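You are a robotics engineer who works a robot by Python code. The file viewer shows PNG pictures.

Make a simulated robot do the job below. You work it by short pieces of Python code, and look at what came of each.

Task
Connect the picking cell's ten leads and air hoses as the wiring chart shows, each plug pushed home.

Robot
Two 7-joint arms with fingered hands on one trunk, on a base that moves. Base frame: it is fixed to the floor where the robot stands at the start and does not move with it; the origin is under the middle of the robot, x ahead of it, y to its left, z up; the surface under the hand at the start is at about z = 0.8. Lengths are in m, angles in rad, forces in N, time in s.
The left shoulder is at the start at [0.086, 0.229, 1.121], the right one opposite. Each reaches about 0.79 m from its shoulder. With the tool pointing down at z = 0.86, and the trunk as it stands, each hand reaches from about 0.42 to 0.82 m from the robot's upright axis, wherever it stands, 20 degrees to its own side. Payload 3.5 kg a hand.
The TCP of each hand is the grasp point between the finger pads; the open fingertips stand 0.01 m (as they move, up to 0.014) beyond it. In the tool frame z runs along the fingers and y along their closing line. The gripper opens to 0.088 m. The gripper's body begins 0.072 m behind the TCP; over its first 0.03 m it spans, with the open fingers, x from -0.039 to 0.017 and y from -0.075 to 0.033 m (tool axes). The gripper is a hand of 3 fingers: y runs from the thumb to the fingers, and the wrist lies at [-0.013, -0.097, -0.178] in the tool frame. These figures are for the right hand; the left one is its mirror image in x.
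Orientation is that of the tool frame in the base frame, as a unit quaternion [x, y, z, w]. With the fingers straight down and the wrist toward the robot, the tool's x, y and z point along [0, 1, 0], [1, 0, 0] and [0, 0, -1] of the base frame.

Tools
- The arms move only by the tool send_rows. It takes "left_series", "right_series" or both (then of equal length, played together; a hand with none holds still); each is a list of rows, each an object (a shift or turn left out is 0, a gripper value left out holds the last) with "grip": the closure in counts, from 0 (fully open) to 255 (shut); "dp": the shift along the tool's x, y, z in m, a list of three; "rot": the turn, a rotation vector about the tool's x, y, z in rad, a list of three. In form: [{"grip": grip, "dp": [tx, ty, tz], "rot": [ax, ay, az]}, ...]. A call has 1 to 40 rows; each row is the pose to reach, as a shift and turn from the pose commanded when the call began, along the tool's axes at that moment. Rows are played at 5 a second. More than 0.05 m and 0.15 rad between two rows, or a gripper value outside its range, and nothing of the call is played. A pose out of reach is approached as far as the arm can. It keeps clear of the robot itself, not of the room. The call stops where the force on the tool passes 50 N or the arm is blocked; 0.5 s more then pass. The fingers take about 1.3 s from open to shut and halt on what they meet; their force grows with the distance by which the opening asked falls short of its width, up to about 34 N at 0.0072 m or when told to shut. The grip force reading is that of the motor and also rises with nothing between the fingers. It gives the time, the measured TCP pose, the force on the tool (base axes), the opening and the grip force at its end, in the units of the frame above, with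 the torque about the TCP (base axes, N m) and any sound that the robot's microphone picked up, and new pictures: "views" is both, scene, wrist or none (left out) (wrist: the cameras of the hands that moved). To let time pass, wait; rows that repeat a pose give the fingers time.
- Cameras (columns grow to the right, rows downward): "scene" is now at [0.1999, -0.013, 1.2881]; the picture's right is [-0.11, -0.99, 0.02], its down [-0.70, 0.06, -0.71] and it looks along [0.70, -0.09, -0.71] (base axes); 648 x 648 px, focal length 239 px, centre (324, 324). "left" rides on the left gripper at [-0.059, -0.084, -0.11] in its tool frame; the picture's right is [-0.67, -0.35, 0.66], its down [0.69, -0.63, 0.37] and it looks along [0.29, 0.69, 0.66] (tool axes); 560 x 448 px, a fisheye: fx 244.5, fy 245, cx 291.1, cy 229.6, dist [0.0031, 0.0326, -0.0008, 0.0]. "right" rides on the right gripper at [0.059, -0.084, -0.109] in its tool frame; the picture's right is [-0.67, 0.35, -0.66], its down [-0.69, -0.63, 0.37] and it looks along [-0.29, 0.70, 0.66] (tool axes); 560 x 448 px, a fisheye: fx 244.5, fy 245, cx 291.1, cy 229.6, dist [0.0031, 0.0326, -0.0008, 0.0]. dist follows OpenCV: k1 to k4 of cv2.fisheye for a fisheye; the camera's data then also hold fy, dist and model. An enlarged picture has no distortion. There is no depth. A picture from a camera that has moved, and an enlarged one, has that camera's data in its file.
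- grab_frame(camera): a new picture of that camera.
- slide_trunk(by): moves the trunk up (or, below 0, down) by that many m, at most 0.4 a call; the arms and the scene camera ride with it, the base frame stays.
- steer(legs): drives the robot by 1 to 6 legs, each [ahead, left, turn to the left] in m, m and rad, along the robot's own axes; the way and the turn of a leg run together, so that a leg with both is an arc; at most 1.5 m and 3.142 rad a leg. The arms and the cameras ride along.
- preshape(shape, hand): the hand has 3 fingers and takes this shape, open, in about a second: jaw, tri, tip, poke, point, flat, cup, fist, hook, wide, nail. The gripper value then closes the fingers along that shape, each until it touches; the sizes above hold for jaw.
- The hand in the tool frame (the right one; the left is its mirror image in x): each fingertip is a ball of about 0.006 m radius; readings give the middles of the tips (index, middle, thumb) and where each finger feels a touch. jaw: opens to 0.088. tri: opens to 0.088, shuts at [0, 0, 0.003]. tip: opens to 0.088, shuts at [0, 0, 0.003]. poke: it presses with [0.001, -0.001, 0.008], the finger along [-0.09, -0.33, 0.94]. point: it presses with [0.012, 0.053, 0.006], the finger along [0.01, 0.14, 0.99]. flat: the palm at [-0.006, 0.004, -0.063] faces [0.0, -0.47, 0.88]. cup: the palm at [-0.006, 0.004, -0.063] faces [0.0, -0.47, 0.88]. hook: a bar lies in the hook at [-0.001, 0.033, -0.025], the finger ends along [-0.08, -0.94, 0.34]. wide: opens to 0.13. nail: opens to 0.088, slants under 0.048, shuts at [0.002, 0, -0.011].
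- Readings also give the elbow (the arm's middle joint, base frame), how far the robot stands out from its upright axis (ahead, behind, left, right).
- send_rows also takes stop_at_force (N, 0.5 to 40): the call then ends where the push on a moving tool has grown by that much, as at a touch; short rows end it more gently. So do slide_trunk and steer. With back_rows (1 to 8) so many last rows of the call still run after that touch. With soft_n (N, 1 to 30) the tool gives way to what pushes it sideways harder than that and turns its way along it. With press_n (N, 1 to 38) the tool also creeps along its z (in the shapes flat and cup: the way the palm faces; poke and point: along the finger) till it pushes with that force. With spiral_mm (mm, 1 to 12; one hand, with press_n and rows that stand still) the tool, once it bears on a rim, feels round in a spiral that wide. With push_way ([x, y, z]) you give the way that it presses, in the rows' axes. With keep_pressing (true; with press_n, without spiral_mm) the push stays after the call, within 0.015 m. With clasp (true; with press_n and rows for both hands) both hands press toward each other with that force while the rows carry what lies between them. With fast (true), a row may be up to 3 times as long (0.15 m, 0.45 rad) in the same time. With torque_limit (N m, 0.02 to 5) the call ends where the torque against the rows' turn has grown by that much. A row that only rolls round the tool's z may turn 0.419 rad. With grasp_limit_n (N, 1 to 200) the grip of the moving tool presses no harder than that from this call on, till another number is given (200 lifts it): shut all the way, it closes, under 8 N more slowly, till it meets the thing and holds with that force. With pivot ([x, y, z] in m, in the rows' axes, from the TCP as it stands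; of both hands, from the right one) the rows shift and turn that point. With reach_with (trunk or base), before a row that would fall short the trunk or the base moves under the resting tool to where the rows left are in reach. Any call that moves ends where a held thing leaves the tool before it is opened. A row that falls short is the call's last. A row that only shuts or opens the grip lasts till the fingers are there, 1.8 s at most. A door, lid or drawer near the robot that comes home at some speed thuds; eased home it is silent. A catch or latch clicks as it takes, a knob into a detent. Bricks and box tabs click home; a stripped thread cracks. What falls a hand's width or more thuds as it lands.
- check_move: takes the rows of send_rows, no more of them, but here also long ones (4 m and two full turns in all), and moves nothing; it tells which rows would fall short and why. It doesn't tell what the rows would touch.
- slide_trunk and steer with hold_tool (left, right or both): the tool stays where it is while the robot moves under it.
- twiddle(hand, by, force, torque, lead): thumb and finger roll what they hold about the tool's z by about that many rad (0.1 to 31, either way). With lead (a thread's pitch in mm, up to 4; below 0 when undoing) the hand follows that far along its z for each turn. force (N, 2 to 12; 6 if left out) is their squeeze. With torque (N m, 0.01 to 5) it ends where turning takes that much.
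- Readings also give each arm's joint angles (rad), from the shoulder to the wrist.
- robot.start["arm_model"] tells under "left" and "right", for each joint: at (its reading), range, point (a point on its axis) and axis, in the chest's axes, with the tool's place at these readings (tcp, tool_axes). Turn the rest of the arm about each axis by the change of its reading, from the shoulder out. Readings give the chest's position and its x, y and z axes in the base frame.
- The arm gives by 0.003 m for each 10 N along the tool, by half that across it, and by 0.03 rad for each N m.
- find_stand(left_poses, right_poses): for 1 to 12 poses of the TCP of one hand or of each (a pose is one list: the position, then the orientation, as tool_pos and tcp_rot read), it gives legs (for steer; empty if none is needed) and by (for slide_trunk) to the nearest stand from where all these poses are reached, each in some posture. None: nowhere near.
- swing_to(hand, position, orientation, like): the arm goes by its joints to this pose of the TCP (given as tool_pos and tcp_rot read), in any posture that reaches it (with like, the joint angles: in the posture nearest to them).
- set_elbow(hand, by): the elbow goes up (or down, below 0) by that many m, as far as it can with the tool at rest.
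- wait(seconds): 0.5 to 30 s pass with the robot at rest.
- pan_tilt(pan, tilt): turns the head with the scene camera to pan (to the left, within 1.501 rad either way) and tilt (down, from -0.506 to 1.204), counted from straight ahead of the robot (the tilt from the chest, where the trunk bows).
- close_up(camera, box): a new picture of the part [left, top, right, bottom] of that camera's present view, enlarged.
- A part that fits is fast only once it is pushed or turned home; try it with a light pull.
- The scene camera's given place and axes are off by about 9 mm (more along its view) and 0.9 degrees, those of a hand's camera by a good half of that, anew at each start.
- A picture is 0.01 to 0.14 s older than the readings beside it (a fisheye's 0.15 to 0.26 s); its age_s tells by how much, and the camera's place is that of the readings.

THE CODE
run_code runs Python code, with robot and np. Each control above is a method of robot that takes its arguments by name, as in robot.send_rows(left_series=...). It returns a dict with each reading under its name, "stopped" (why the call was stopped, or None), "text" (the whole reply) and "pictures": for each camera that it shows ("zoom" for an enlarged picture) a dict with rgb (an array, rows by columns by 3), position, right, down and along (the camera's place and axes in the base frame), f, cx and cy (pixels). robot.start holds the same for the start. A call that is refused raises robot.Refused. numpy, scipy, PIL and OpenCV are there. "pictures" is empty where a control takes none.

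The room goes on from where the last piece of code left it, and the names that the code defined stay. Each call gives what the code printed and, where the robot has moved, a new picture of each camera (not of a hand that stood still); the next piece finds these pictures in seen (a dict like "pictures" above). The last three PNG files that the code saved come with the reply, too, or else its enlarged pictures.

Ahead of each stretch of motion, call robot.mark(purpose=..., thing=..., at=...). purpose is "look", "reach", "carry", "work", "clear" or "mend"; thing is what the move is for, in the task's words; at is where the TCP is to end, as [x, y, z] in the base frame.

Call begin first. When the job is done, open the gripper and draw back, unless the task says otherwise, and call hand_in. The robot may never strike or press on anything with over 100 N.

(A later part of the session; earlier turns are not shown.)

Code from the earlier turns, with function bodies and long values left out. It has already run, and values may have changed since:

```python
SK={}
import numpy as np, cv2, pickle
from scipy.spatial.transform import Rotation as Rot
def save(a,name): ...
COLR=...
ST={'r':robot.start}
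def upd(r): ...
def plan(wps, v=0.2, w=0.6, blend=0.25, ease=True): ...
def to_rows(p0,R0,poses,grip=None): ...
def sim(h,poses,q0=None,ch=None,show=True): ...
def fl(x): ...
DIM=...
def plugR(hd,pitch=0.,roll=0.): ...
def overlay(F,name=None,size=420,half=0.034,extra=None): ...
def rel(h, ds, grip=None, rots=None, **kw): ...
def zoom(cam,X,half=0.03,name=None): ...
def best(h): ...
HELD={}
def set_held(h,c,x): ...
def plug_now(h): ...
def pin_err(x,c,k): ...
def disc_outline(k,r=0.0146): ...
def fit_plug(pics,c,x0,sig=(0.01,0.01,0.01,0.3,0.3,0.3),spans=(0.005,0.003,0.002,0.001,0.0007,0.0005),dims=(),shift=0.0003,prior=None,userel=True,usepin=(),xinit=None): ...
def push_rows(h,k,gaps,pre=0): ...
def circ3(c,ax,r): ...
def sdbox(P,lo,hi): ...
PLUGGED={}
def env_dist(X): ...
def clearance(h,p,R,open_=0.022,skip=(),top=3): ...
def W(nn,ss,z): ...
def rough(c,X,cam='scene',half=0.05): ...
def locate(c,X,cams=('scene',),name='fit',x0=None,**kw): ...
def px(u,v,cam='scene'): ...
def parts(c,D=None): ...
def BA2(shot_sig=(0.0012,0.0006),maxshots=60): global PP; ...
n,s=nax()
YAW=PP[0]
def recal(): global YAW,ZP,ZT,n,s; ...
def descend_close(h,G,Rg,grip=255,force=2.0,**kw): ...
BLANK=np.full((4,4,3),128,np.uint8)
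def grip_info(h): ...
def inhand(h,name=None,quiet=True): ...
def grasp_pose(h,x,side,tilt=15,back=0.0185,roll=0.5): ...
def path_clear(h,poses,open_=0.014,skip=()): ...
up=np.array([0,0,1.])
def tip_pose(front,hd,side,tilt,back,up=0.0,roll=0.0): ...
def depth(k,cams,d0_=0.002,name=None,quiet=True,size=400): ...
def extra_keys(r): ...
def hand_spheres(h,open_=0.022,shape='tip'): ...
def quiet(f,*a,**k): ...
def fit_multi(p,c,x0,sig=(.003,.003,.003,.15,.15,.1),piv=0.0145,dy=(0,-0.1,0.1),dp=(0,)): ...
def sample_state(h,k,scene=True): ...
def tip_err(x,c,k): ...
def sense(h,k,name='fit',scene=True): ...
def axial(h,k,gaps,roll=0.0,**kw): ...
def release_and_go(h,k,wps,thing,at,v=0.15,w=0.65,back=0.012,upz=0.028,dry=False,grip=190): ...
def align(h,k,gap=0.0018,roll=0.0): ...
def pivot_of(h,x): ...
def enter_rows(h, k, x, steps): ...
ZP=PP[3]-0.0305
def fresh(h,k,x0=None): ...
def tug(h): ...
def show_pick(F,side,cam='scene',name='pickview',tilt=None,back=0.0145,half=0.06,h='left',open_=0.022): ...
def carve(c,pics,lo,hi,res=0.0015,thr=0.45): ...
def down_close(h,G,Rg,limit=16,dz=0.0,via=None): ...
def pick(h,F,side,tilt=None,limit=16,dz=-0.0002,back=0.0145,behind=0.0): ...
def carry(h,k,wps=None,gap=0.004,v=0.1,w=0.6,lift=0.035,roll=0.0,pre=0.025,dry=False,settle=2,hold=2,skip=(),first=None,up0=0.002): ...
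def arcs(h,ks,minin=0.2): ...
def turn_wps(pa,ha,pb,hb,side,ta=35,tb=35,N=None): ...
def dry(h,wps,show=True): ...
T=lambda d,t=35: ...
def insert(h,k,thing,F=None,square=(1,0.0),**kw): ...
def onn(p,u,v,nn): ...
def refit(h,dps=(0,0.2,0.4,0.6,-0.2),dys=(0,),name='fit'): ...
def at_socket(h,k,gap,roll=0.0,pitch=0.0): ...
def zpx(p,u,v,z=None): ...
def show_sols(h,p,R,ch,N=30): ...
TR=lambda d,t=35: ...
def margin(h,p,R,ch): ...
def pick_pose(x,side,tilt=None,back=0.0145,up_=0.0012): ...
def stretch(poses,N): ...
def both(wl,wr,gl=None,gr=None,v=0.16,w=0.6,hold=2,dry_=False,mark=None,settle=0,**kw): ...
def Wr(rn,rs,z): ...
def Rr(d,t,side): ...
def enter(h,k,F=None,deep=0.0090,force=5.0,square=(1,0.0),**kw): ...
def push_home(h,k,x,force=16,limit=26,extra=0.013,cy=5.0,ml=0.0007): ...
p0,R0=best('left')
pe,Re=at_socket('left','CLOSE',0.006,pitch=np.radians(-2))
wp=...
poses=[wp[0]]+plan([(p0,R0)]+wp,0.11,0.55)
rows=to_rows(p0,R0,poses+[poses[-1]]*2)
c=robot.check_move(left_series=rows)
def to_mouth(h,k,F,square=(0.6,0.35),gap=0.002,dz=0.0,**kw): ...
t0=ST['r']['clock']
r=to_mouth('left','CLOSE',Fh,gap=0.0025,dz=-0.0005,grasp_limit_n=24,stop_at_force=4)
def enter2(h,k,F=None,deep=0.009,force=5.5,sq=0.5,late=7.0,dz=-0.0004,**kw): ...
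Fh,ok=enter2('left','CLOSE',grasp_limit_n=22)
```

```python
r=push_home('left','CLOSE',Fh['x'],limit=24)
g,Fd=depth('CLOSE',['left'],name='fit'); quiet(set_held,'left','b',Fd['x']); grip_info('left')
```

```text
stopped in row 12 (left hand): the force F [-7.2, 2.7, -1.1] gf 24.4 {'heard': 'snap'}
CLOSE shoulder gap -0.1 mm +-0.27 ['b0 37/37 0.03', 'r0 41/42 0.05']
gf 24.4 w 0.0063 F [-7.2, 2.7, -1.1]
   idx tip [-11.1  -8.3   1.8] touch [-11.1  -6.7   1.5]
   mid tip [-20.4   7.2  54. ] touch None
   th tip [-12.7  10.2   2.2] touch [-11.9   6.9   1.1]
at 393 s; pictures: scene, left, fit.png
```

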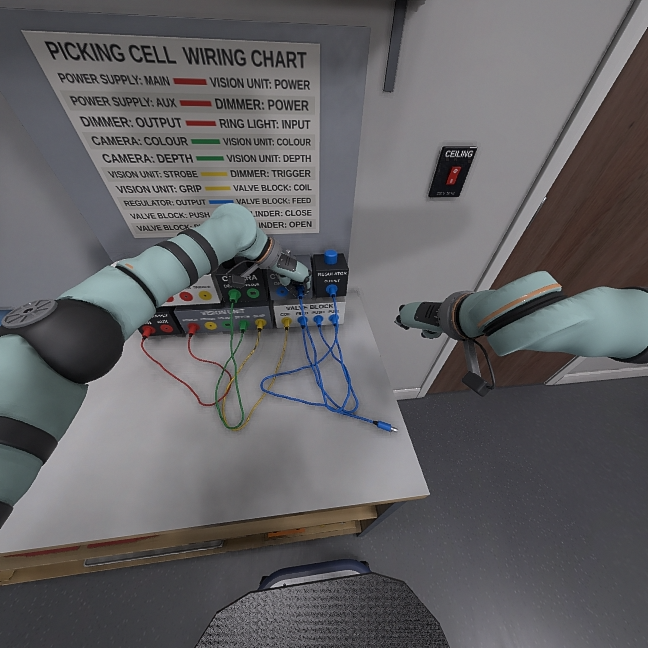

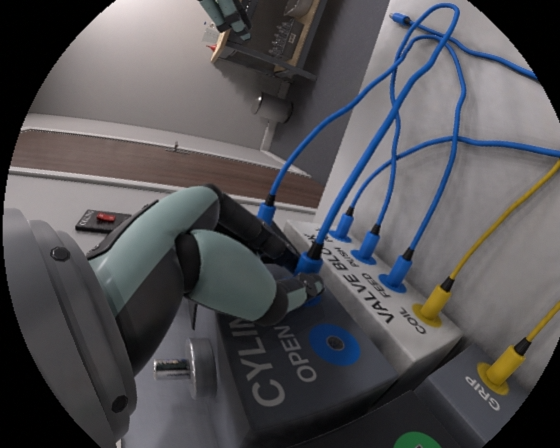

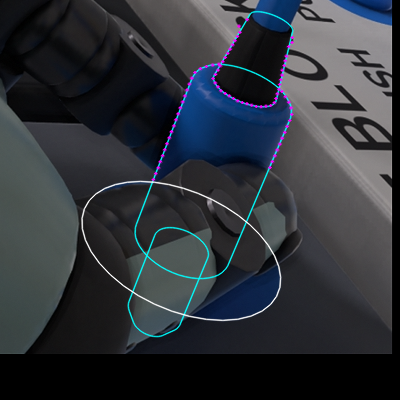

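```python
PLUGGED['CLOSE']='B2b'; tug('left'); depth('CLOSE',['left'])
F3=locate('b',px(383,427),('scene',),name=None,dims=('R',))
pz=quiet(zoom,'scene',W(0.5,0.43,ZP),0.2); save(pz['rgb'],'a')
pw=quiet(zoom,'right',W(0.47,0.45,ZP),0.16); save(pw['rgb'],'b')
```

```text
tug 4.8 N {}
CLOSE shoulder gap 0.2 mm +-0.27 ['b0 35/36 0.04', 'r0 43/43 0.05']
fix s145 [-0.1 -0.2  0.1  0.1  0.  -0. ] ['OPEN', 'REG', 'FEED', 'COIL', 'PUSH', 'PULL', 'V_GRIP'] rms 0.11
front [ 0.2963 -0.6316  0.8069] hd,pitch,roll [-125.8    0.1    0. ] sd [0.33 0.38 0.59] [0.3 0.7 0. ] inl ['b0 77/79 0.02', 'r0 44/44 0.08'] sh [[-0.0, 0.1]]
  n 0.393 s 0.577 hd rel -116.7
at 394 s; pictures: scene, a.png, b.png
```

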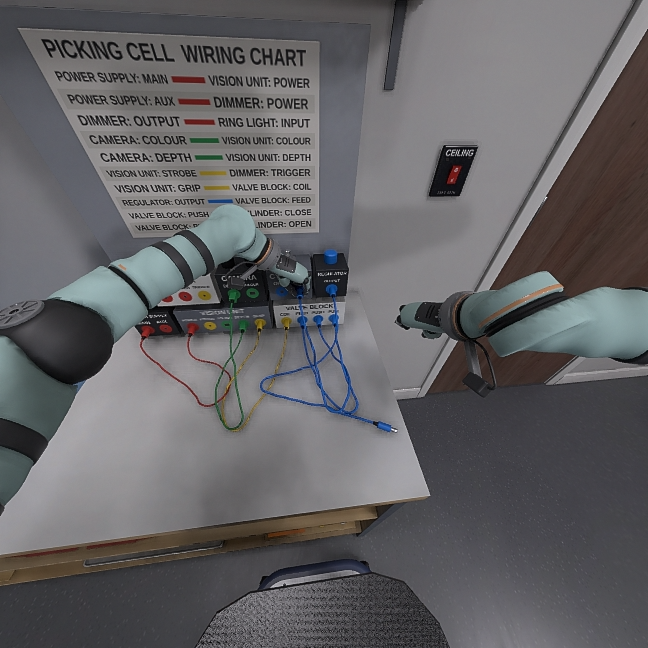

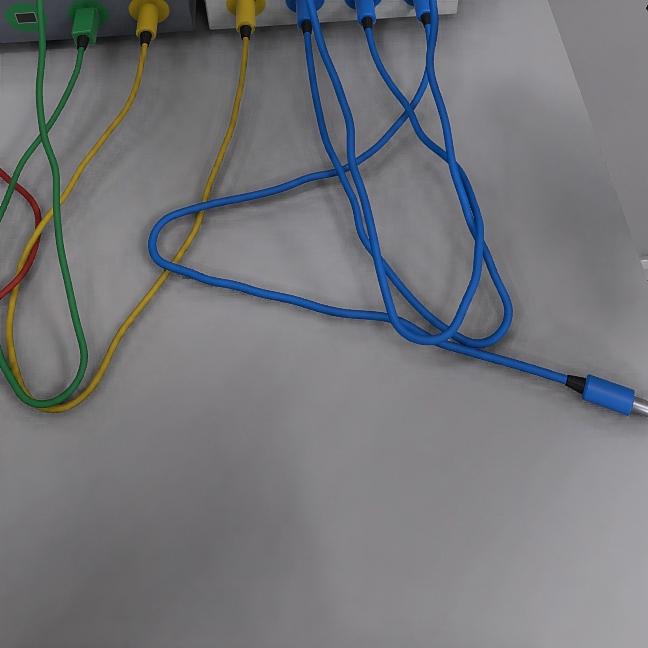

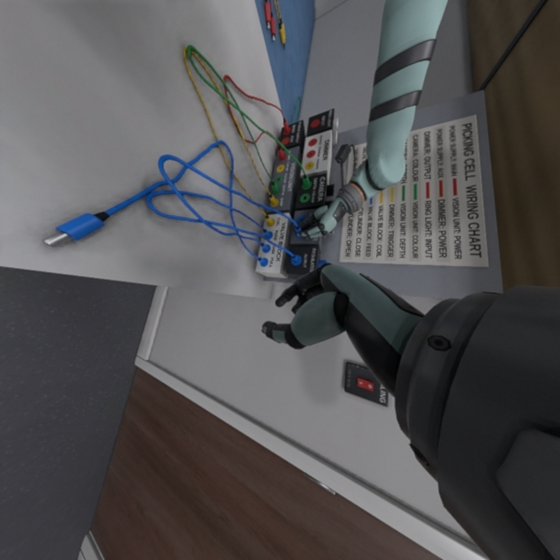

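```python
x3=F3['x'].copy(); x3[2]=ZP; G3_,R3_=pick_pose(x3,1,40,back=0.016)
pl,Rl=best('left')
wl=[(pl+[0,0,0.026]-0.016*n,Rl),(W(0.58,0.33,0.99),T(8,28)),(W(0.46,0.13,0.99),T(30,35))]
wr=[(W(0.43,0.61,0.93),TR(-80,38)),(G3_+[0,0,0.05],R3_),(G3_+[0,0,0.018],R3_)]
print(clearance('right',G3_,R3_,0.022,top=4))
if both(wl,wr,190,194,v=0.16,w=0.6,dry_=True) is None: pass
save(BLANK,'b')
```

```text
[('pip', 'table', 18), ('th3', 'table', 27), ('mcp', 'table', 37), ('cam', 'table', 37)]
left 15 [(0, 'idx', 'plug_CLOSE'), (4, 'th', 'plug_CLOSE'), (6, 'th', 'units')]
0 [ 1.7   0.5  -1.14  0.79  2.33 -1.26 -1.03] elb [ 0.37 -0.22  1.1 ] 0.0 0.001
4 [ 1.65  0.94 -1.16  1.62  1.88 -1.03 -0.36] elb [ 0.36 -0.09  1.12] 0.0 0.0
8 [ 1.59  1.34 -1.16  2.11  1.58 -1.    0.09] elb [0.29 0.01 1.15] 0.0 0.0
12 [ 1.44  1.78 -1.11  2.41  1.44 -0.88  0.22] elb [0.19 0.08 1.18] 0.0 0.0
14 [ 1.4   1.89 -1.1   2.46  1.41 -0.82  0.22] elb [0.16 0.09 1.19] 0.0 0.0
right 15 [(36, 'pip', 'table'), (45, 'th3', 'table'), (55, 'cam', 'table')]
0 [ 1.53  1.48 -1.16  2.4   1.29 -1.35  0.82] elb [ 0.11 -0.92  1.15] 0.0 0.0
4 [ 1.3   1.12 -0.95  2.48  1.58 -2.39  1.68] elb [ 0.17 -0.89  1.07] 0.001 0.002
8 [ 1.97  0.88 -1.79  2.36  1.97 -2.39  2.59] elb [ 0.25 -0.79  1.19] 0.0 0.0
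12 [ 2.18  0.48 -2.11  2.05  2.18 -1.97  2.74] elb [ 0.28 -0.67  1.21] 0.0 0.0
14 [ 2.16  0.4  -2.17  2.    2.15 -1.87  2.72] elb [ 0.28 -0.65  1.2 ] 0.0 0.0
every row is in reach
left fingertips at the last pose, as now bent (base frame): [[0.436, -0.209, 0.985], [0.409, -0.206, 1.033], [0.425, -0.193, 0.985]]
right fingertips at the last pose, as now bent (base frame): [[0.32, -0.628, 0.828], [0.316, -0.598, 0.865], [0.292, -0.607, 0.828]]
at 394 s; pictures: scene
```

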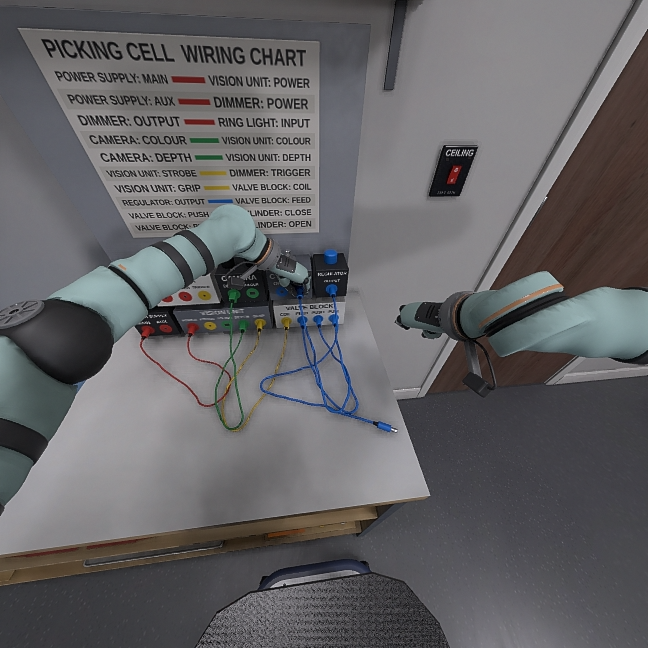

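```python
wl[-1]=(W(0.49,0.13,0.99),T(28,35))
robot.mark(purpose='clear',thing='blue hose end in CYLINDER: CLOSE',at=fl(wl[0][0]))
upd(robot.send_rows(left_series=[{'grip':190}])); HELD.pop('left',None)
r=both(wl,wr,190,194,v=0.16,w=0.6,mark=dict(purpose='reach',thing='loose end of the PULL hose',at=fl(G3_)))
F3=locate('b',None,('right',),x0=x3,name='fit')
```

```text
left 15 [(-1, 'idx', 'plug_CLOSE'), (5, 'th', 'plug_CLOSE'), (7, 'th', 'units')]
right 15 [(36, 'pip', 'table'), (45, 'th3', 'table'), (55, 'cam', 'table')]
None {}
front [ 0.295  -0.633   0.8066] hd,pitch,roll [-126.2    0.4    0. ] sd [0.3  0.3  0.28] [0.2 0.1 0. ] inl ['b0 77/78 0.02', 'r0 38/39 0.05'] sh [[-0.2, -0.0]]
  n 0.391 s 0.578 hd rel -117.1
at 401 s; pictures: scene, right, left, fit.png
```

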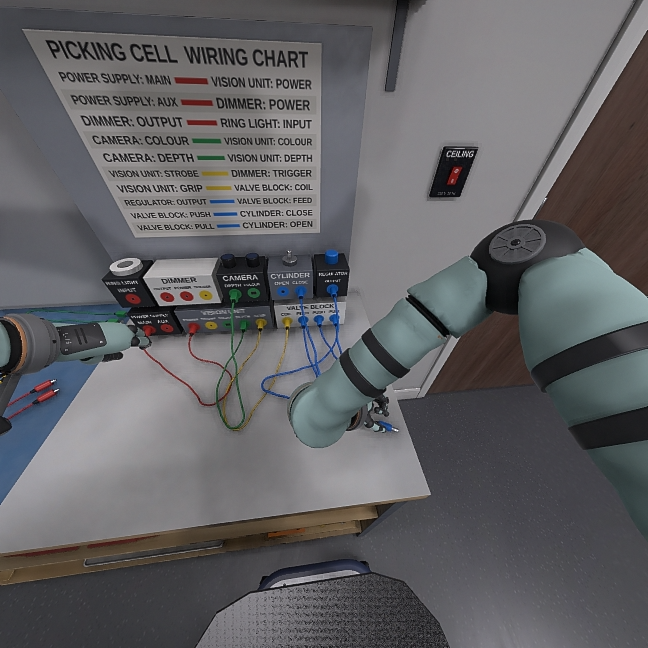

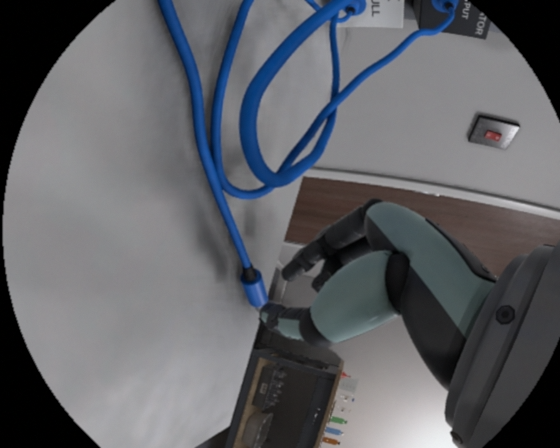

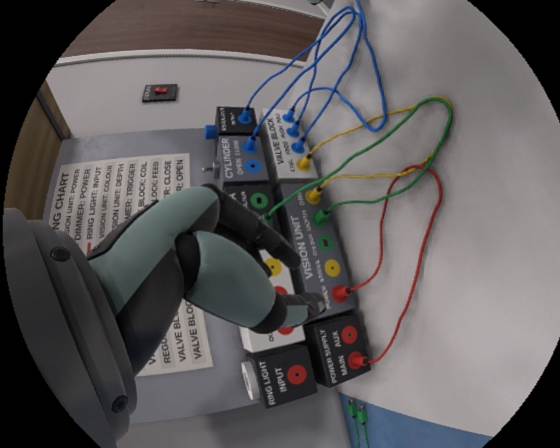

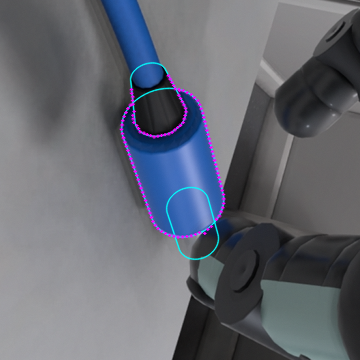

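```python
pl_=quiet(zoom,'left',W(0.45,0.45,0.83),0.12); pr_=quiet(zoom,'right',W(0.45,0.47,0.83),0.06)
V=carve('b',[pz,pw,pl_],(0.36,0.36,0.80),(0.56,0.56,0.92),res=0.002)
for lo in np.arange(0.38,0.56,0.015):
    m=(V[:,0]>=lo)&(V[:,0]<lo+0.015)
    if m.any():
        U=V[m]; hi=U[U[:,2]>0.815]; print(round(lo,3),len(U),'s',U[:,1].min().round(3),U[:,1].max().round(3),'zmax',U[:,2].max().round(3),'raised s',(hi[:,1].min().round(3),hi[:,1].max().round(3)) if len(hi) else None)
save(pl_['rgb'],'a')
```

```text
0.395 10 s 0.54 0.556 zmax 0.814 raised s None
0.41 216 s 0.462 0.558 zmax 0.85 raised s (np.float64(0.462), np.float64(0.478))
0.425 849 s 0.45 0.516 zmax 0.86 raised s (np.float64(0.45), np.float64(0.516))
0.44 639 s 0.428 0.52 zmax 0.876 raised s (np.float64(0.428), np.float64(0.52))
0.455 445 s 0.406 0.518 zmax 0.85 raised s (np.float64(0.426), np.float64(0.518))
0.47 408 s 0.36 0.512 zmax 0.886 raised s (np.float64(0.432), np.float64(0.512))
0.485 235 s 0.36 0.508 zmax 0.882 raised s (np.float64(0.432), np.float64(0.508))
0.5 185 s 0.432 0.508 zmax 0.894 raised s (np.float64(0.432), np.float64(0.508))
0.515 156 s 0.426 0.506 zmax 0.896 raised s (np.float64(0.426), np.float64(0.506))
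0.53 222 s 0.392 0.502 zmax 0.89 raised s (np.float64(0.392), np.float64(0.502))
0.545 393 s 0.394 0.496 zmax 0.898 raised s (np.float64(0.394), np.float64(0.496))
0.56 60 s 0.414 0.49 zmax 0.9 raised s (np.float64(0.416), np.float64(0.49))
at 401 s; pictures: a.png
```

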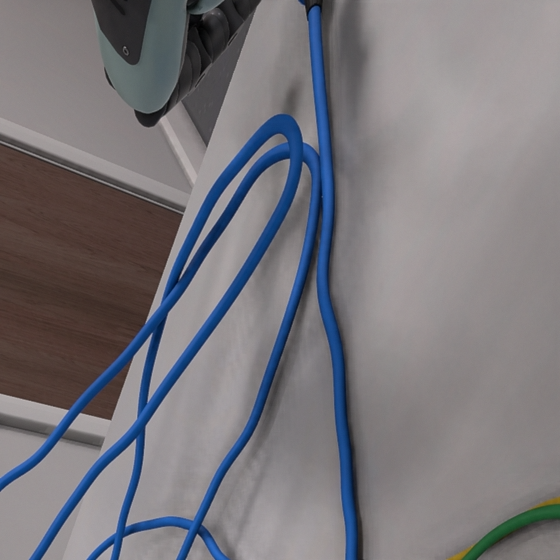

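```python
ok=pick('right',F3,1,tilt=40,limit=20,dz=-0.0016,back=0.016); print(ok)
p0,R0=best('right'); pe,Re=at_socket('right','OPEN',0.008,pitch=np.radians(-3))
wp=[(p0+[0,0,0.008],R0),(W(0.37,0.562,0.845),TR(-117,42)),(W(0.385,0.555,0.925),TR(-110,50)),(W(0.49,0.50,0.97),TR(-65,54)),(W(0.575,0.41,0.968),TR(-22,50)),(pe-0.03*n+[0,0,0.004],TR(-3,42)),(pe,Re)]
poses=[wp[0]]+plan([(p0,R0)]+wp,0.13,0.6); print(len(poses),path_clear('right',poses[5:],0.014)); print(clearance('right',*at_socket('right','OPEN',-0.014,pitch=np.radians(-12)),0.012,top=4))
dry('right',poses); sim('right',poses)
```

```text
moved [2.1 3.  2.3] [ 1.8 -0.6 -0. ] ['b0 42/43 0.04', 'r0 36/38 0.06'] tcp err [1.1 1.6 0.9]
gf 20.4 w 0.0094 F [0.4, -0.8, -0.4]
   idx tip [-14.9  10.2   0.1] touch [-14.5   6.4  -0.5]
   mid tip [-39.8  -1.4  41.5] touch None
   th tip [-14.9 -10.1   0. ] touch [-15.9  -7.    0.3]
True
26 [(14, 'th2', 'plug_CLOSE'), (19, 'th', 'plug_CLOSE'), (23, 'th3', 'plug_CLOSE'), (30, 'idx', 'units')]
[('idx', 'units', 8), ('th', 'units', 8), ('pip', 'units', 11), ('dip', 'units', 12)]
every row is in reach
0 [ 2.05  0.46 -2.09  1.99  2.14 -2.03  2.8 ] elb [ 0.29 -0.67  1.17] 0.0 0.0
4 [ 2.31  0.38 -2.18  2.1   2.27 -1.87  2.68] elb [ 0.26 -0.62  1.24] 0.0 0.0
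8 [ 2.47  0.41 -2.14  2.11  2.23 -1.94  2.39] elb [ 0.24 -0.62  1.29] 0.0 0.001
12 [ 2.36  0.57 -1.99  2.14  1.81 -2.01  2.07] elb [ 0.25 -0.67  1.27] 0.0 0.001
16 [ 2.08  0.75 -1.74  2.12  1.28 -1.79  1.48] elb [ 0.26 -0.74  1.21] 0.0 0.0
20 [ 1.89  0.82 -1.58  1.94  0.94 -1.14  0.77] elb [ 0.26 -0.78  1.17] 0.0 0.0
24 [ 1.9   0.68 -1.64  1.4   1.6  -0.53 -0.32] elb [ 0.27 -0.74  1.16] 0.0 0.001
25 [ 1.87  0.67 -1.59  1.35  1.68 -0.57 -0.41] elb [ 0.28 -0.74  1.15] 0.0 0.0
at 403 s; pictures: scene, right, fit.png
```

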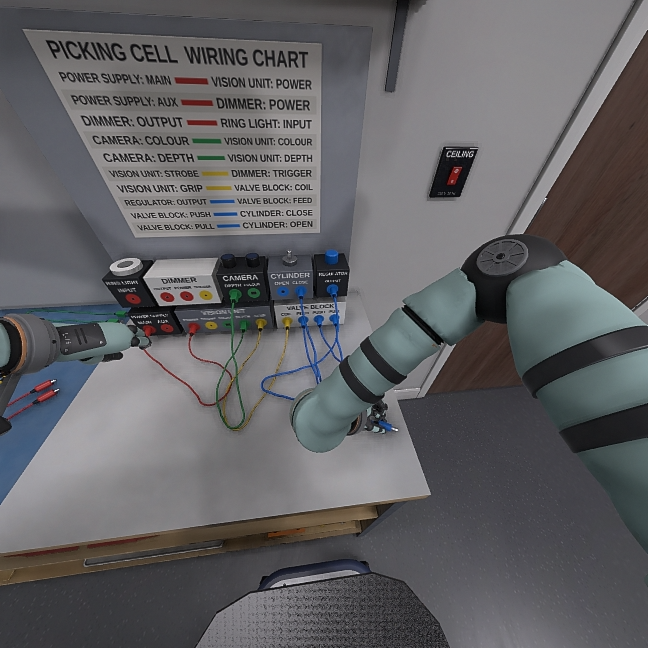

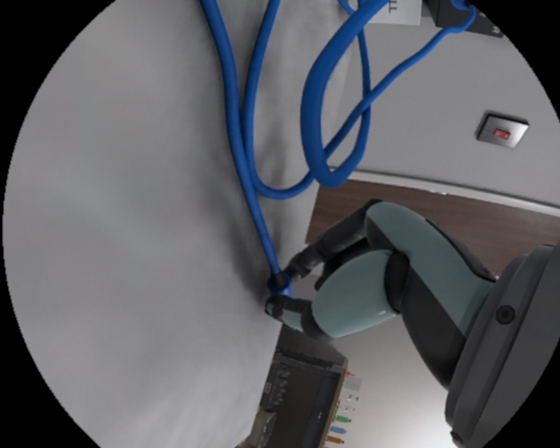

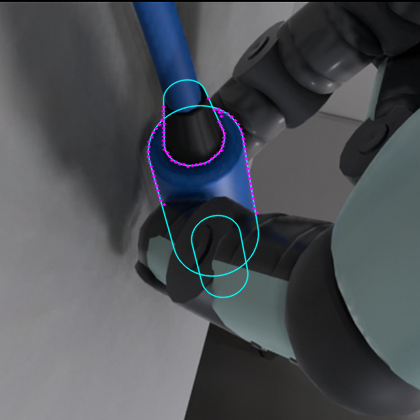

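```python
rows=to_rows(p0,R0,poses+[poses[-1]]*2)
robot.mark(purpose='carry',thing='loose end of the PULL hose to CYLINDER: OPEN',at=fl(pe))
r=upd(robot.send_rows(right_series=rows,grasp_limit_n=20)); print(r['stopped'],extra_keys(r),r['clock'])
refit('right',dps=(0,0.2,0.4),name=None); Fh=sense('right','OPEN',scene=False); grip_info('right')
```

```text
None {} 409.0
yaw -8.5 pitch 11.6 roll 0.2 lean in hand 25.2 ['b0 37/38 0.03', 'r0 27/28 0.07']
W tip gap 10.1 right 3.0 up 4.7 mm; yaw -8.6 pitch 11.6 roll 0.2 ['b0 37/38 0.03', 'r0 27/29 0.08']
F [0.0, 0.32, -0.21] gf 19.9 tips [[1.2, 9.4, 2.6], [2.3, -9.4, 2.4]] {}
gf 19.9 w 0.0091 F [0.2, 0.2, 0.1]
   idx tip [-15.3   9.8   0.5] touch [-14.5   7.2  -0.3]
   mid tip [-28.6  -4.5  50.4] touch None
   th tip [-14.2  -9.   -0.2] touch [-14.9  -5.6   0.8]
at 410 s; pictures: scene, right, fit.png
```

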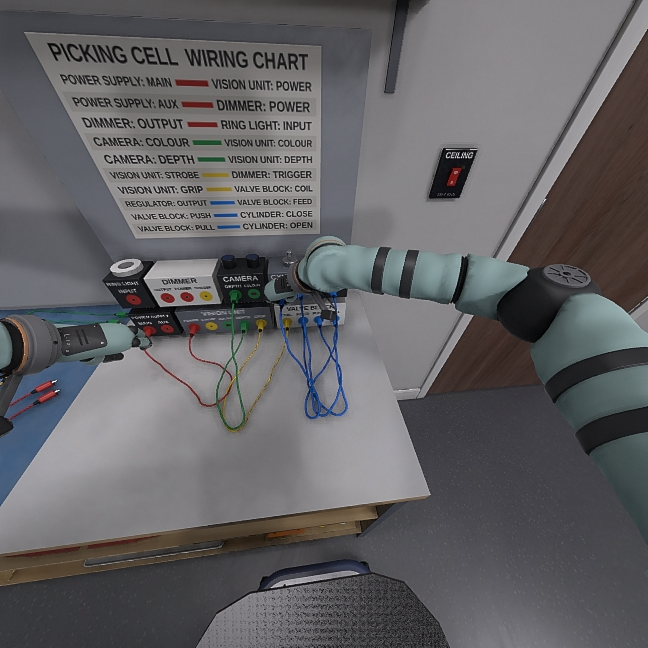

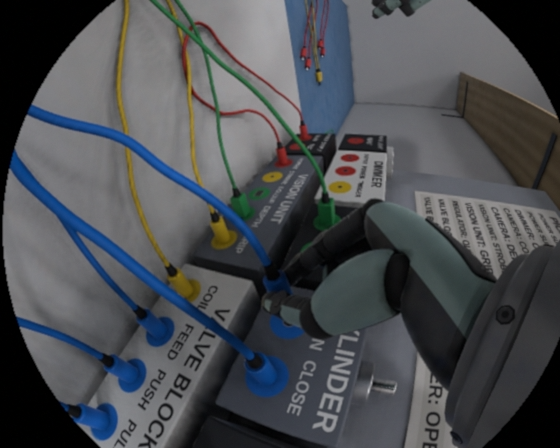

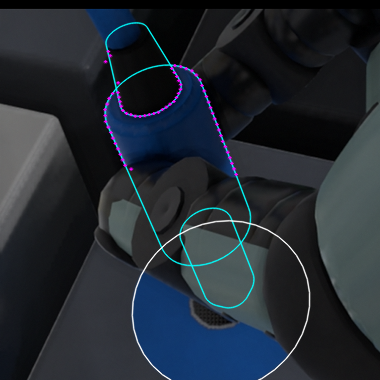

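```python
robot.mark(purpose='work',thing='push the blue hose end into CYLINDER: OPEN',at=fl(SK['OPEN']-0.016*n))
r=to_mouth('right','OPEN',Fh,square=(0.75,0.5),gap=0.003,stop_at_force=4); print(r['stopped'])
Fh=fresh('right','OPEN')
if np.hypot(*tip_err(Fh['x'],'b','OPEN')[1:])<0.004:
    Fh,ok=enter2('right','OPEN',F=Fh,late=3.0,dz=-0.0002)
    if ok:
        r=push_home('right','OPEN',Fh['x'],limit=24)
        g,Fd=depth('OPEN',['right'],name='fit'); quiet(set_held,'right','b',Fd['x']); grip_info('right')
```

```text
None
   tip gap 3.0 right -8.1 up 2.7 mm; yaw 15.7 pitch 8.1 roll -0.1 ['b0 46/46 0.02', 'r0 30/32 0.06']
at 413 s; pictures: scene, right, 1539_zoom.png, 1540_zoom.png, 1541_zoom.png
```

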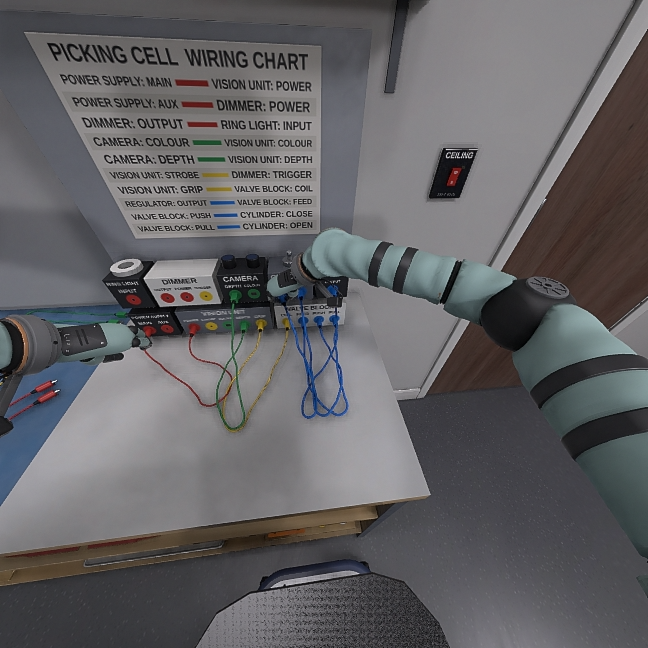

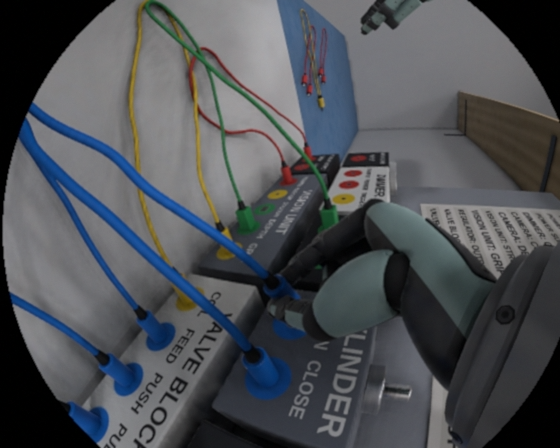

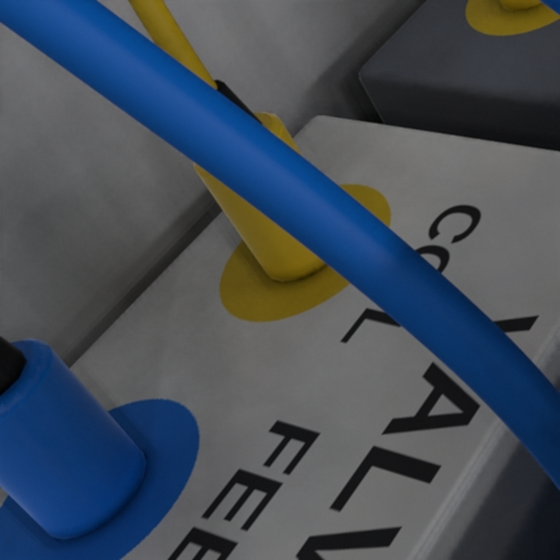

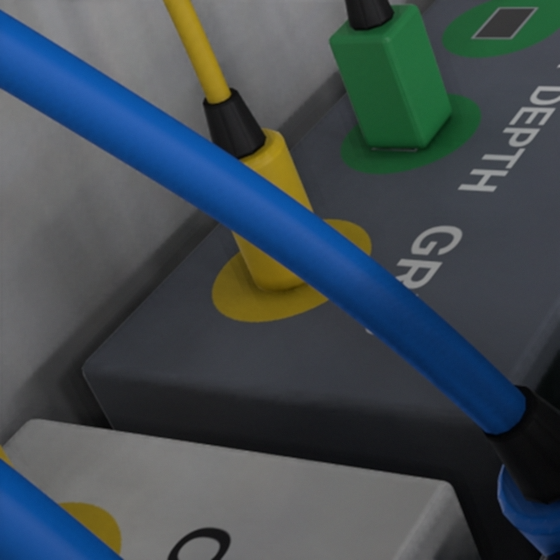

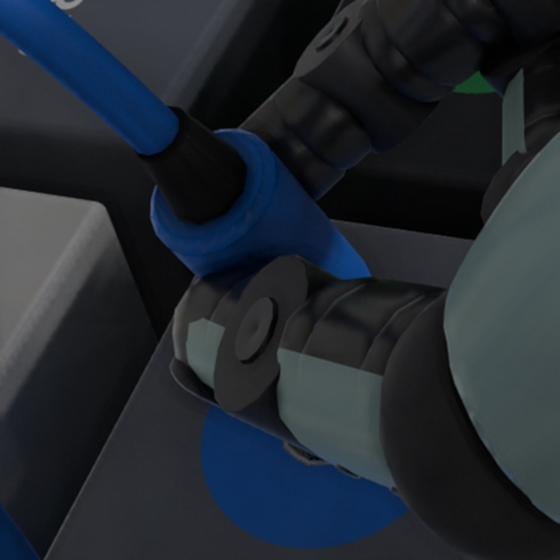

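```python
print(ST['r']['right_fingertips']); grip_info('right')
Fh=fresh('right','OPEN'); yaw=np.degrees(Fh['x'][3]-YAW); R0=best('right')[1]; hy=np.degrees(np.arctan2(-(R0[:,1]@n),-(R0[:,1]@s))); print('plug yaw',yaw,'hand yaw',hy)
r=to_mouth('right','OPEN',Fh,square=(min(1,max(0,(hy+1.5)/yaw)),0.0),gap=0.003,stop_at_force=4); print(r['stopped'],r['right_fingertips'])
Fh=sense('right','OPEN',scene=False); grip_info('right')
```

```text
[[0.0012, 0.0094, 0.0026], [-0.007, -0.0022, -0.049], [-0.0012, -0.0092, 0.0018]]
gf 20.1 w 0.0081 F [0.4, 0.2, -0.7]
   idx tip [-14.6  10.6  -0.8] touch [-13.    8.6  -1.1]
   mid tip [-29.4   2.6  49.9] touch None
   th tip [-16.3  -7.9   1.2] touch [-16.6  -6.4   0.2]
   tip gap 3.1 right -8.1 up 2.8 mm; yaw 15.7 pitch 8.0 roll -0.1 ['b0 46/46 0.02', 'r0 30/31 0.05']
plug yaw 15.68935589267962 hand yaw 4.70980967316032
None [[0.0011, 0.0084, 0.0028], [-0.007, -0.0022, -0.049], [-0.0012, -0.0092, 0.0018]]
W tip gap 3.1 right 1.3 up -1.2 mm; yaw 6.8 pitch 7.1 roll 0.4 ['b0 43/46 0.02', 'r0 36/36 0.06']
F [0.07, 0.18, -0.21] gf 20.0 tips [[1.1, 8.4, 2.8], [-1.2, -9.2, 1.8]] {}
gf 20.0 w 0.0089 F [0.6, 0.2, -0.6]
   idx tip [-14.    9.3  -0.7] touch [-14.    7.5  -0.7]
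   mid tip [-28.9   1.3  50. ] touch None
   th tip [-14.8  -8.3   1.3] touch [-15.6  -6.2   0.4]
at 414 s; pictures: scene, right, fit.png
```

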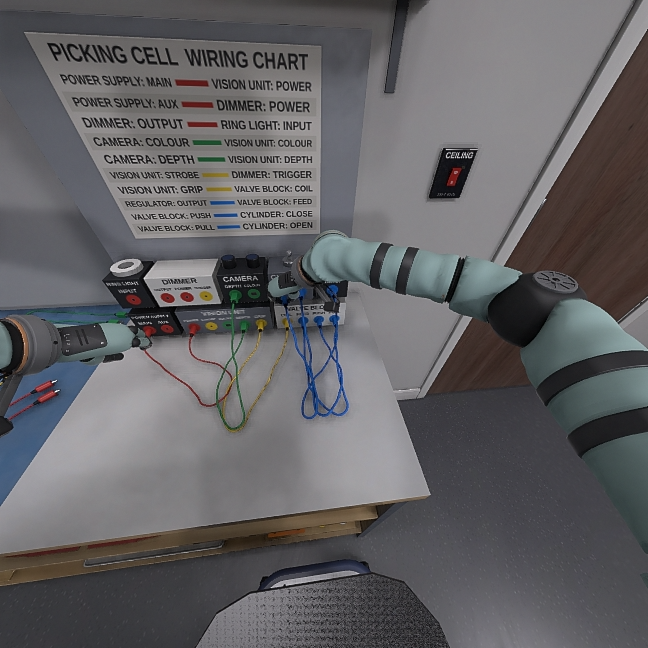

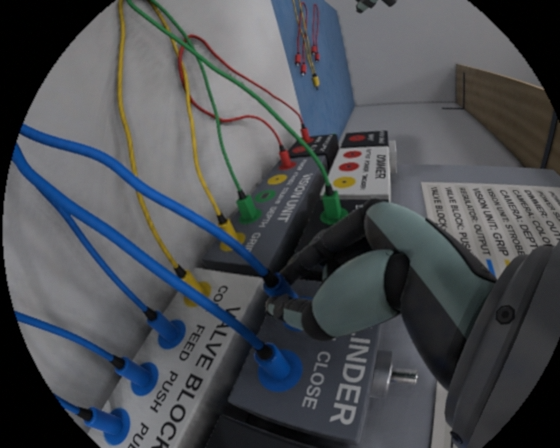

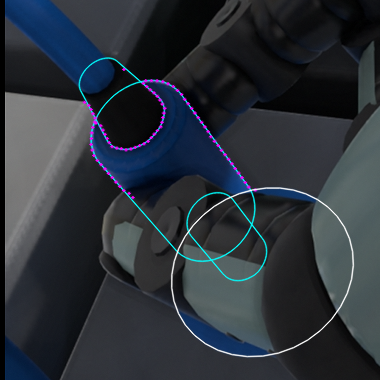

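```python
Fh,ok=enter2('right','OPEN',F=Fh,sq=0.0,late=3.0,dz=0.0)
if ok:
    r=push_home('right','OPEN',Fh['x'],limit=24)
    g,Fd=depth('OPEN',['right'],name='fit'); quiet(set_held,'right','b',Fd['x']); grip_info('right')
```

```text
enter: stopped in row 8 (right hand): the force on the tool changed 11 F [-3.6, 0.2, -0.2] gf 20.3 {}
   tip gap 1.3 right 8.4 up -2.0 mm; yaw -14.9 pitch 1.7 roll 0.6 ['b0 36/37 0.03', 'r0 33/34 0.07']
gf 20.3 w 0.0093 F [-3.6, 0.2, -0.2]
   idx tip [-14.5   9.7   0.7] touch [-14.3   7.4   0. ]
   mid tip [-27.7  -4.7  50.4] touch None
   th tip [-14.7  -9.3   0.3] touch [-13.9  -6.7  -0.2]
at 416 s; pictures: scene, right, fit.png
```

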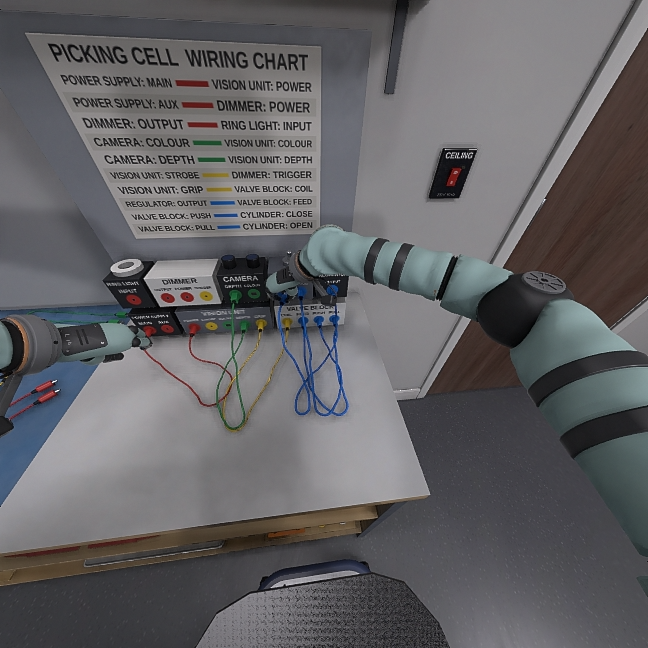

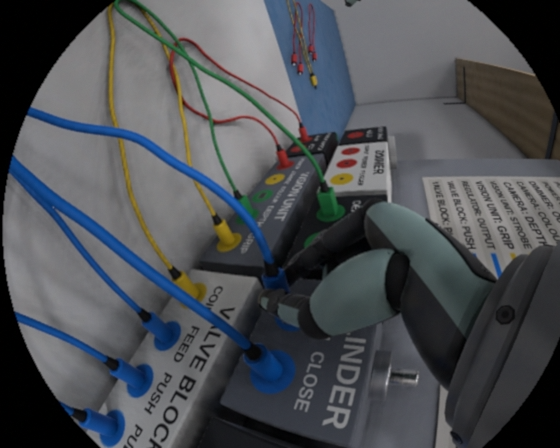

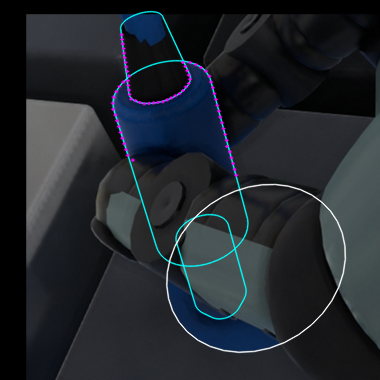

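```python
robot.mark(purpose='mend',thing='blue hose end that missed CYLINDER: OPEN',at=fl(SK['OPEN']-0.03*n))
d=-0.0035*n-0.0055*s+0.002*up
r=rel('right',[-0.0025*n,-0.0035*n-0.002*s+0.001*up,d,d,d,d],grasp_limit_n=13); print(r['stopped'],r['right_fingertips'])
refit('right',dps=(0,0.15),dys=(0,-0.15,0.15),name=None); Fh=sense('right','OPEN',scene=False); grip_info('right')
```

```text
None [[0.0006, 0.0054, 0.0021], [-0.007, -0.0022, -0.049], [-0.0095, -0.0092, 0.0013]]
yaw -10.3 pitch 9.1 roll 0.6 lean in hand 19.3 ['b0 39/70 0.27', 'r0 8/13 0.18']
W tip gap -0.8 right -2.5 up -2.6 mm; yaw -16.5 pitch -0.3 roll 0.6 ['b0 41/70 0.22', 'r0 4/9 0.45']
F [-0.1, -0.27, -0.25] gf 13.2 tips [[0.6, 5.4, 2.1], [-9.5, -9.2, 1.3]] {}
gf 13.2 w 0.0068 F [-0.4, -0.2, -1.0]
   idx tip [-17.2  -0.9   3.3] touch [-17.5  -1.9   2.2]
   mid tip [-32.7 -12.9  51.6] touch None
   th tip [ -5.3 -12.8   8.8] touch [ -8.6 -10.4   7.2]
at 420 s; pictures: scene, right, fit.png
```

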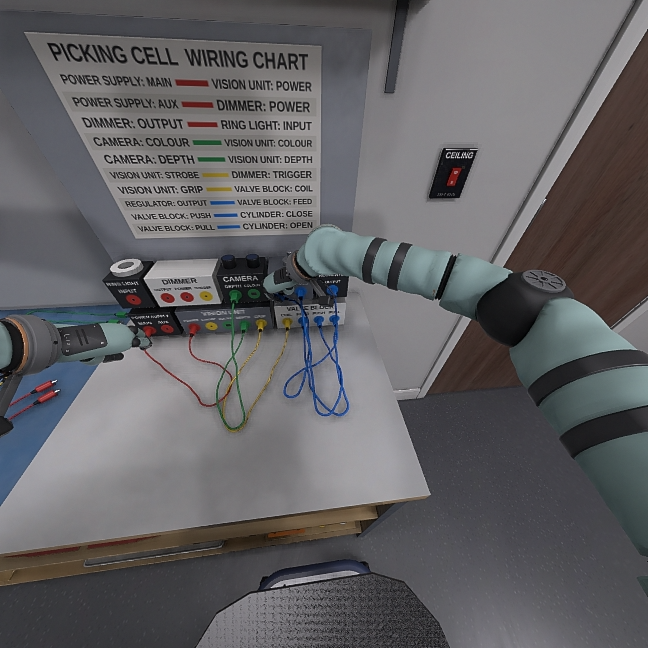

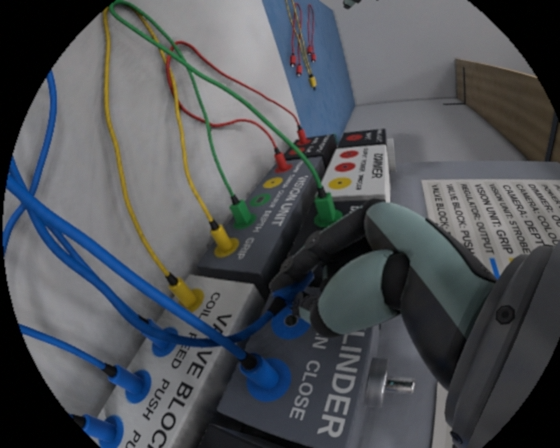

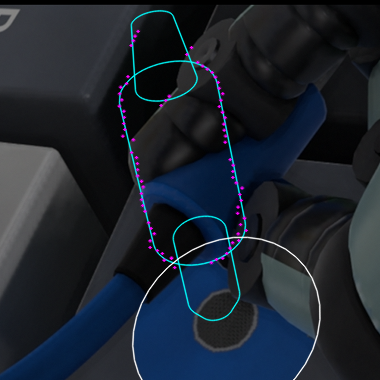

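```python
p0,R0=best('right'); c0=p0+R0@np.array([-0.004,-0.002,0.002])
pw=quiet(zoom,'right',c0,0.04); pl_=quiet(zoom,'left',c0,0.05); ps_=quiet(zoom,'scene',c0,0.06)
Fs=[]
for dy in (0.3,0.6,0.9):
  for dp in (0.3,0.6,0.9,1.2):
    a=plugR(YAW+dy,dp)[:,0]
    Fs.append(fit_plug([pw],'b',np.r_[c0+0.0135*a,YAW+dy,dp,0],sig=(.004,.004,.004,.3,.3,.1),spans=(0.003,0.002,0.002,0.001,0.0007,0.0005),shift=0.0002))
Fs.sort(key=lambda F:-F['score'])
for F in Fs[:4]: print(round(F['score'],1),pin_err(F['x'],'b','OPEN'),F['inl'])
F=Fs[0]; overlay(F,'fit',size=500,half=0.035,extra=[disc_outline('OPEN')]); save(pl_['rgb'],'a'); save(ps_['rgb'],'b'); quiet(set_held,'right','b',F['x']); grip_info('right')
```

```text
43 tip gap 10.2 right -20.0 up 5.0 mm; yaw 47.7 pitch -2.2 roll 0.0 ['b0 29/45 0.15', 'r0 14/23 0.15']
37 tip gap 10.9 right -12.9 up 24.4 mm; yaw 30.0 pitch 43.3 roll -0.0 ['b0 28/71 0.42', 'r0 9/18 0.30']
32 tip gap 9.8 right -12.4 up 16.1 mm; yaw 28.5 pitch 24.7 roll 0.0 ['b0 25/66 0.40', 'r0 7/14 0.24']
32 tip gap 8.4 right -18.4 up 10.9 mm; yaw 37.9 pitch 8.2 roll -0.0 ['b0 31/58 0.26', 'r0 1/2 0.62']
gf 13.2 w 0.0068 F [-0.4, -0.2, -1.0]
   idx tip [-5.8  7.7 -5. ] touch [-6.8  7.6 -6.1]
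   mid tip [-25.6  16.   42.6] touch None
   th tip [-11.6  -8.2   0.2] touch [-10.8  -4.2  -1.4]
at 420 s; pictures: fit.png, a.png, b.png
```

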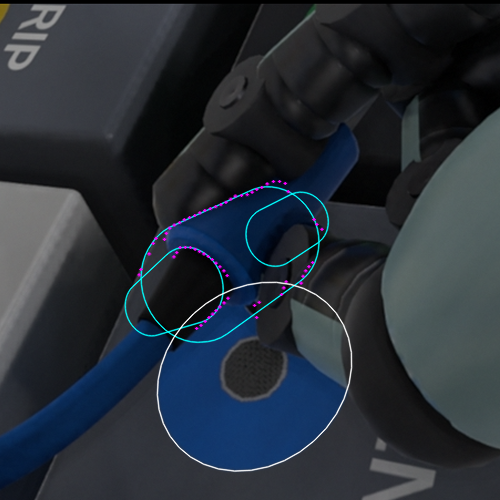

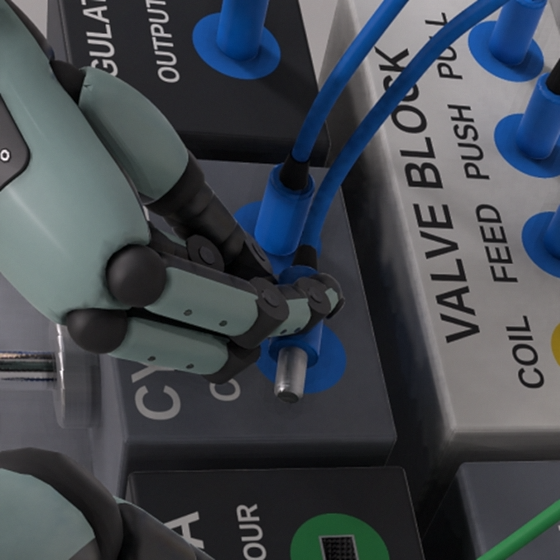

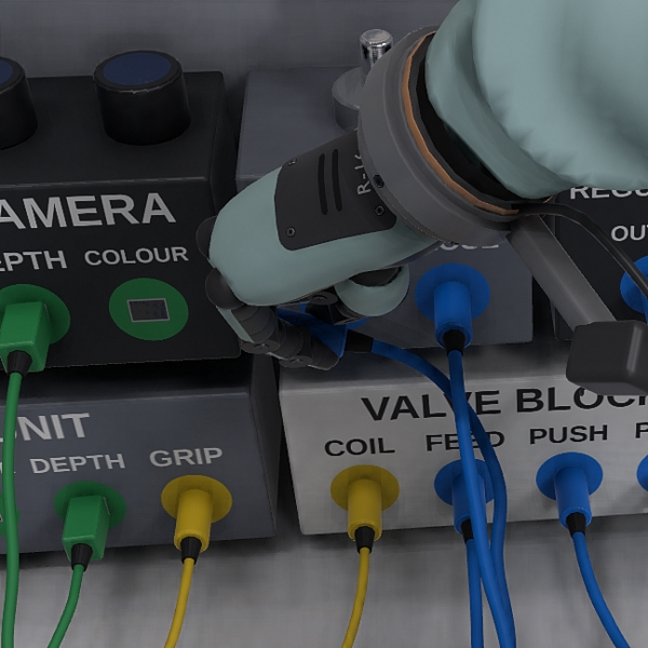

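```python
Fs=[]
for dy in (0.9,1.15,1.4):
  for dp in (0.0,0.3,0.6):
    for b_ in (0.014,0.02):
      a=plugR(YAW+dy,dp)[:,0]
      Fs.append(fit_plug([pw,pl_],'b',np.r_[c0+b_*a,YAW+dy,dp,0],sig=(.004,.004,.004,.3,.3,.1),spans=(0.003,0.002,0.002,0.001,0.0007,0.0005),shift=0.0008))
Fs.sort(key=lambda F:-F['score'])
for F in Fs[:3]: print(round(F['score'],1),pin_err(F['x'],'b','OPEN'),F['inl'])
F=Fs[0]; overlay(F,'fit',size=450,half=0.035); quiet(set_held,'right','b',F['x']); grip_info('right')
pz=quiet(zoom,'scene',W(0.55,0.42,0.85),0.18); save(pz['rgb'],'a'); pl2=quiet(zoom,'left',W(0.55,0.42,0.85),0.16); save(pl2['rgb'],'b')
```

```text
104 tip gap 26.2 right -35.4 up 14.3 mm; yaw 87.7 pitch 16.7 roll 0.0 ['b0 29/34 0.06', 'r0 44/44 0.04', 'b1 23/43 0.26', 'r1 8/9 0.15']
68 tip gap 6.8 right -25.1 up 3.9 mm; yaw 50.7 pitch 0.1 roll -0.0 ['b0 21/43 0.34', 'r0 17/30 0.20', 'b1 11/39 0.85', 'r1 19/28 0.21']
63 tip gap 21.3 right -36.3 up 1.5 mm; yaw 79.2 pitch -0.4 roll -0.0 ['b0 25/56 0.34', 'r0 21/41 0.29', 'b1 11/32 0.59', 'r1 6/15 0.38']
gf 13.2 w 0.0068 F [-0.4, -0.2, -1.0]
   idx tip [-13.9   2.1  -5.7] touch [-15.1   2.7  -6.5]
   mid tip [-8.1 20.  43. ] touch None
   th tip [-26.3  -6.5   3.6] touch [-23.7  -3.9   1.2]
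at 420 s; pictures: fit.png, a.png, b.png
```

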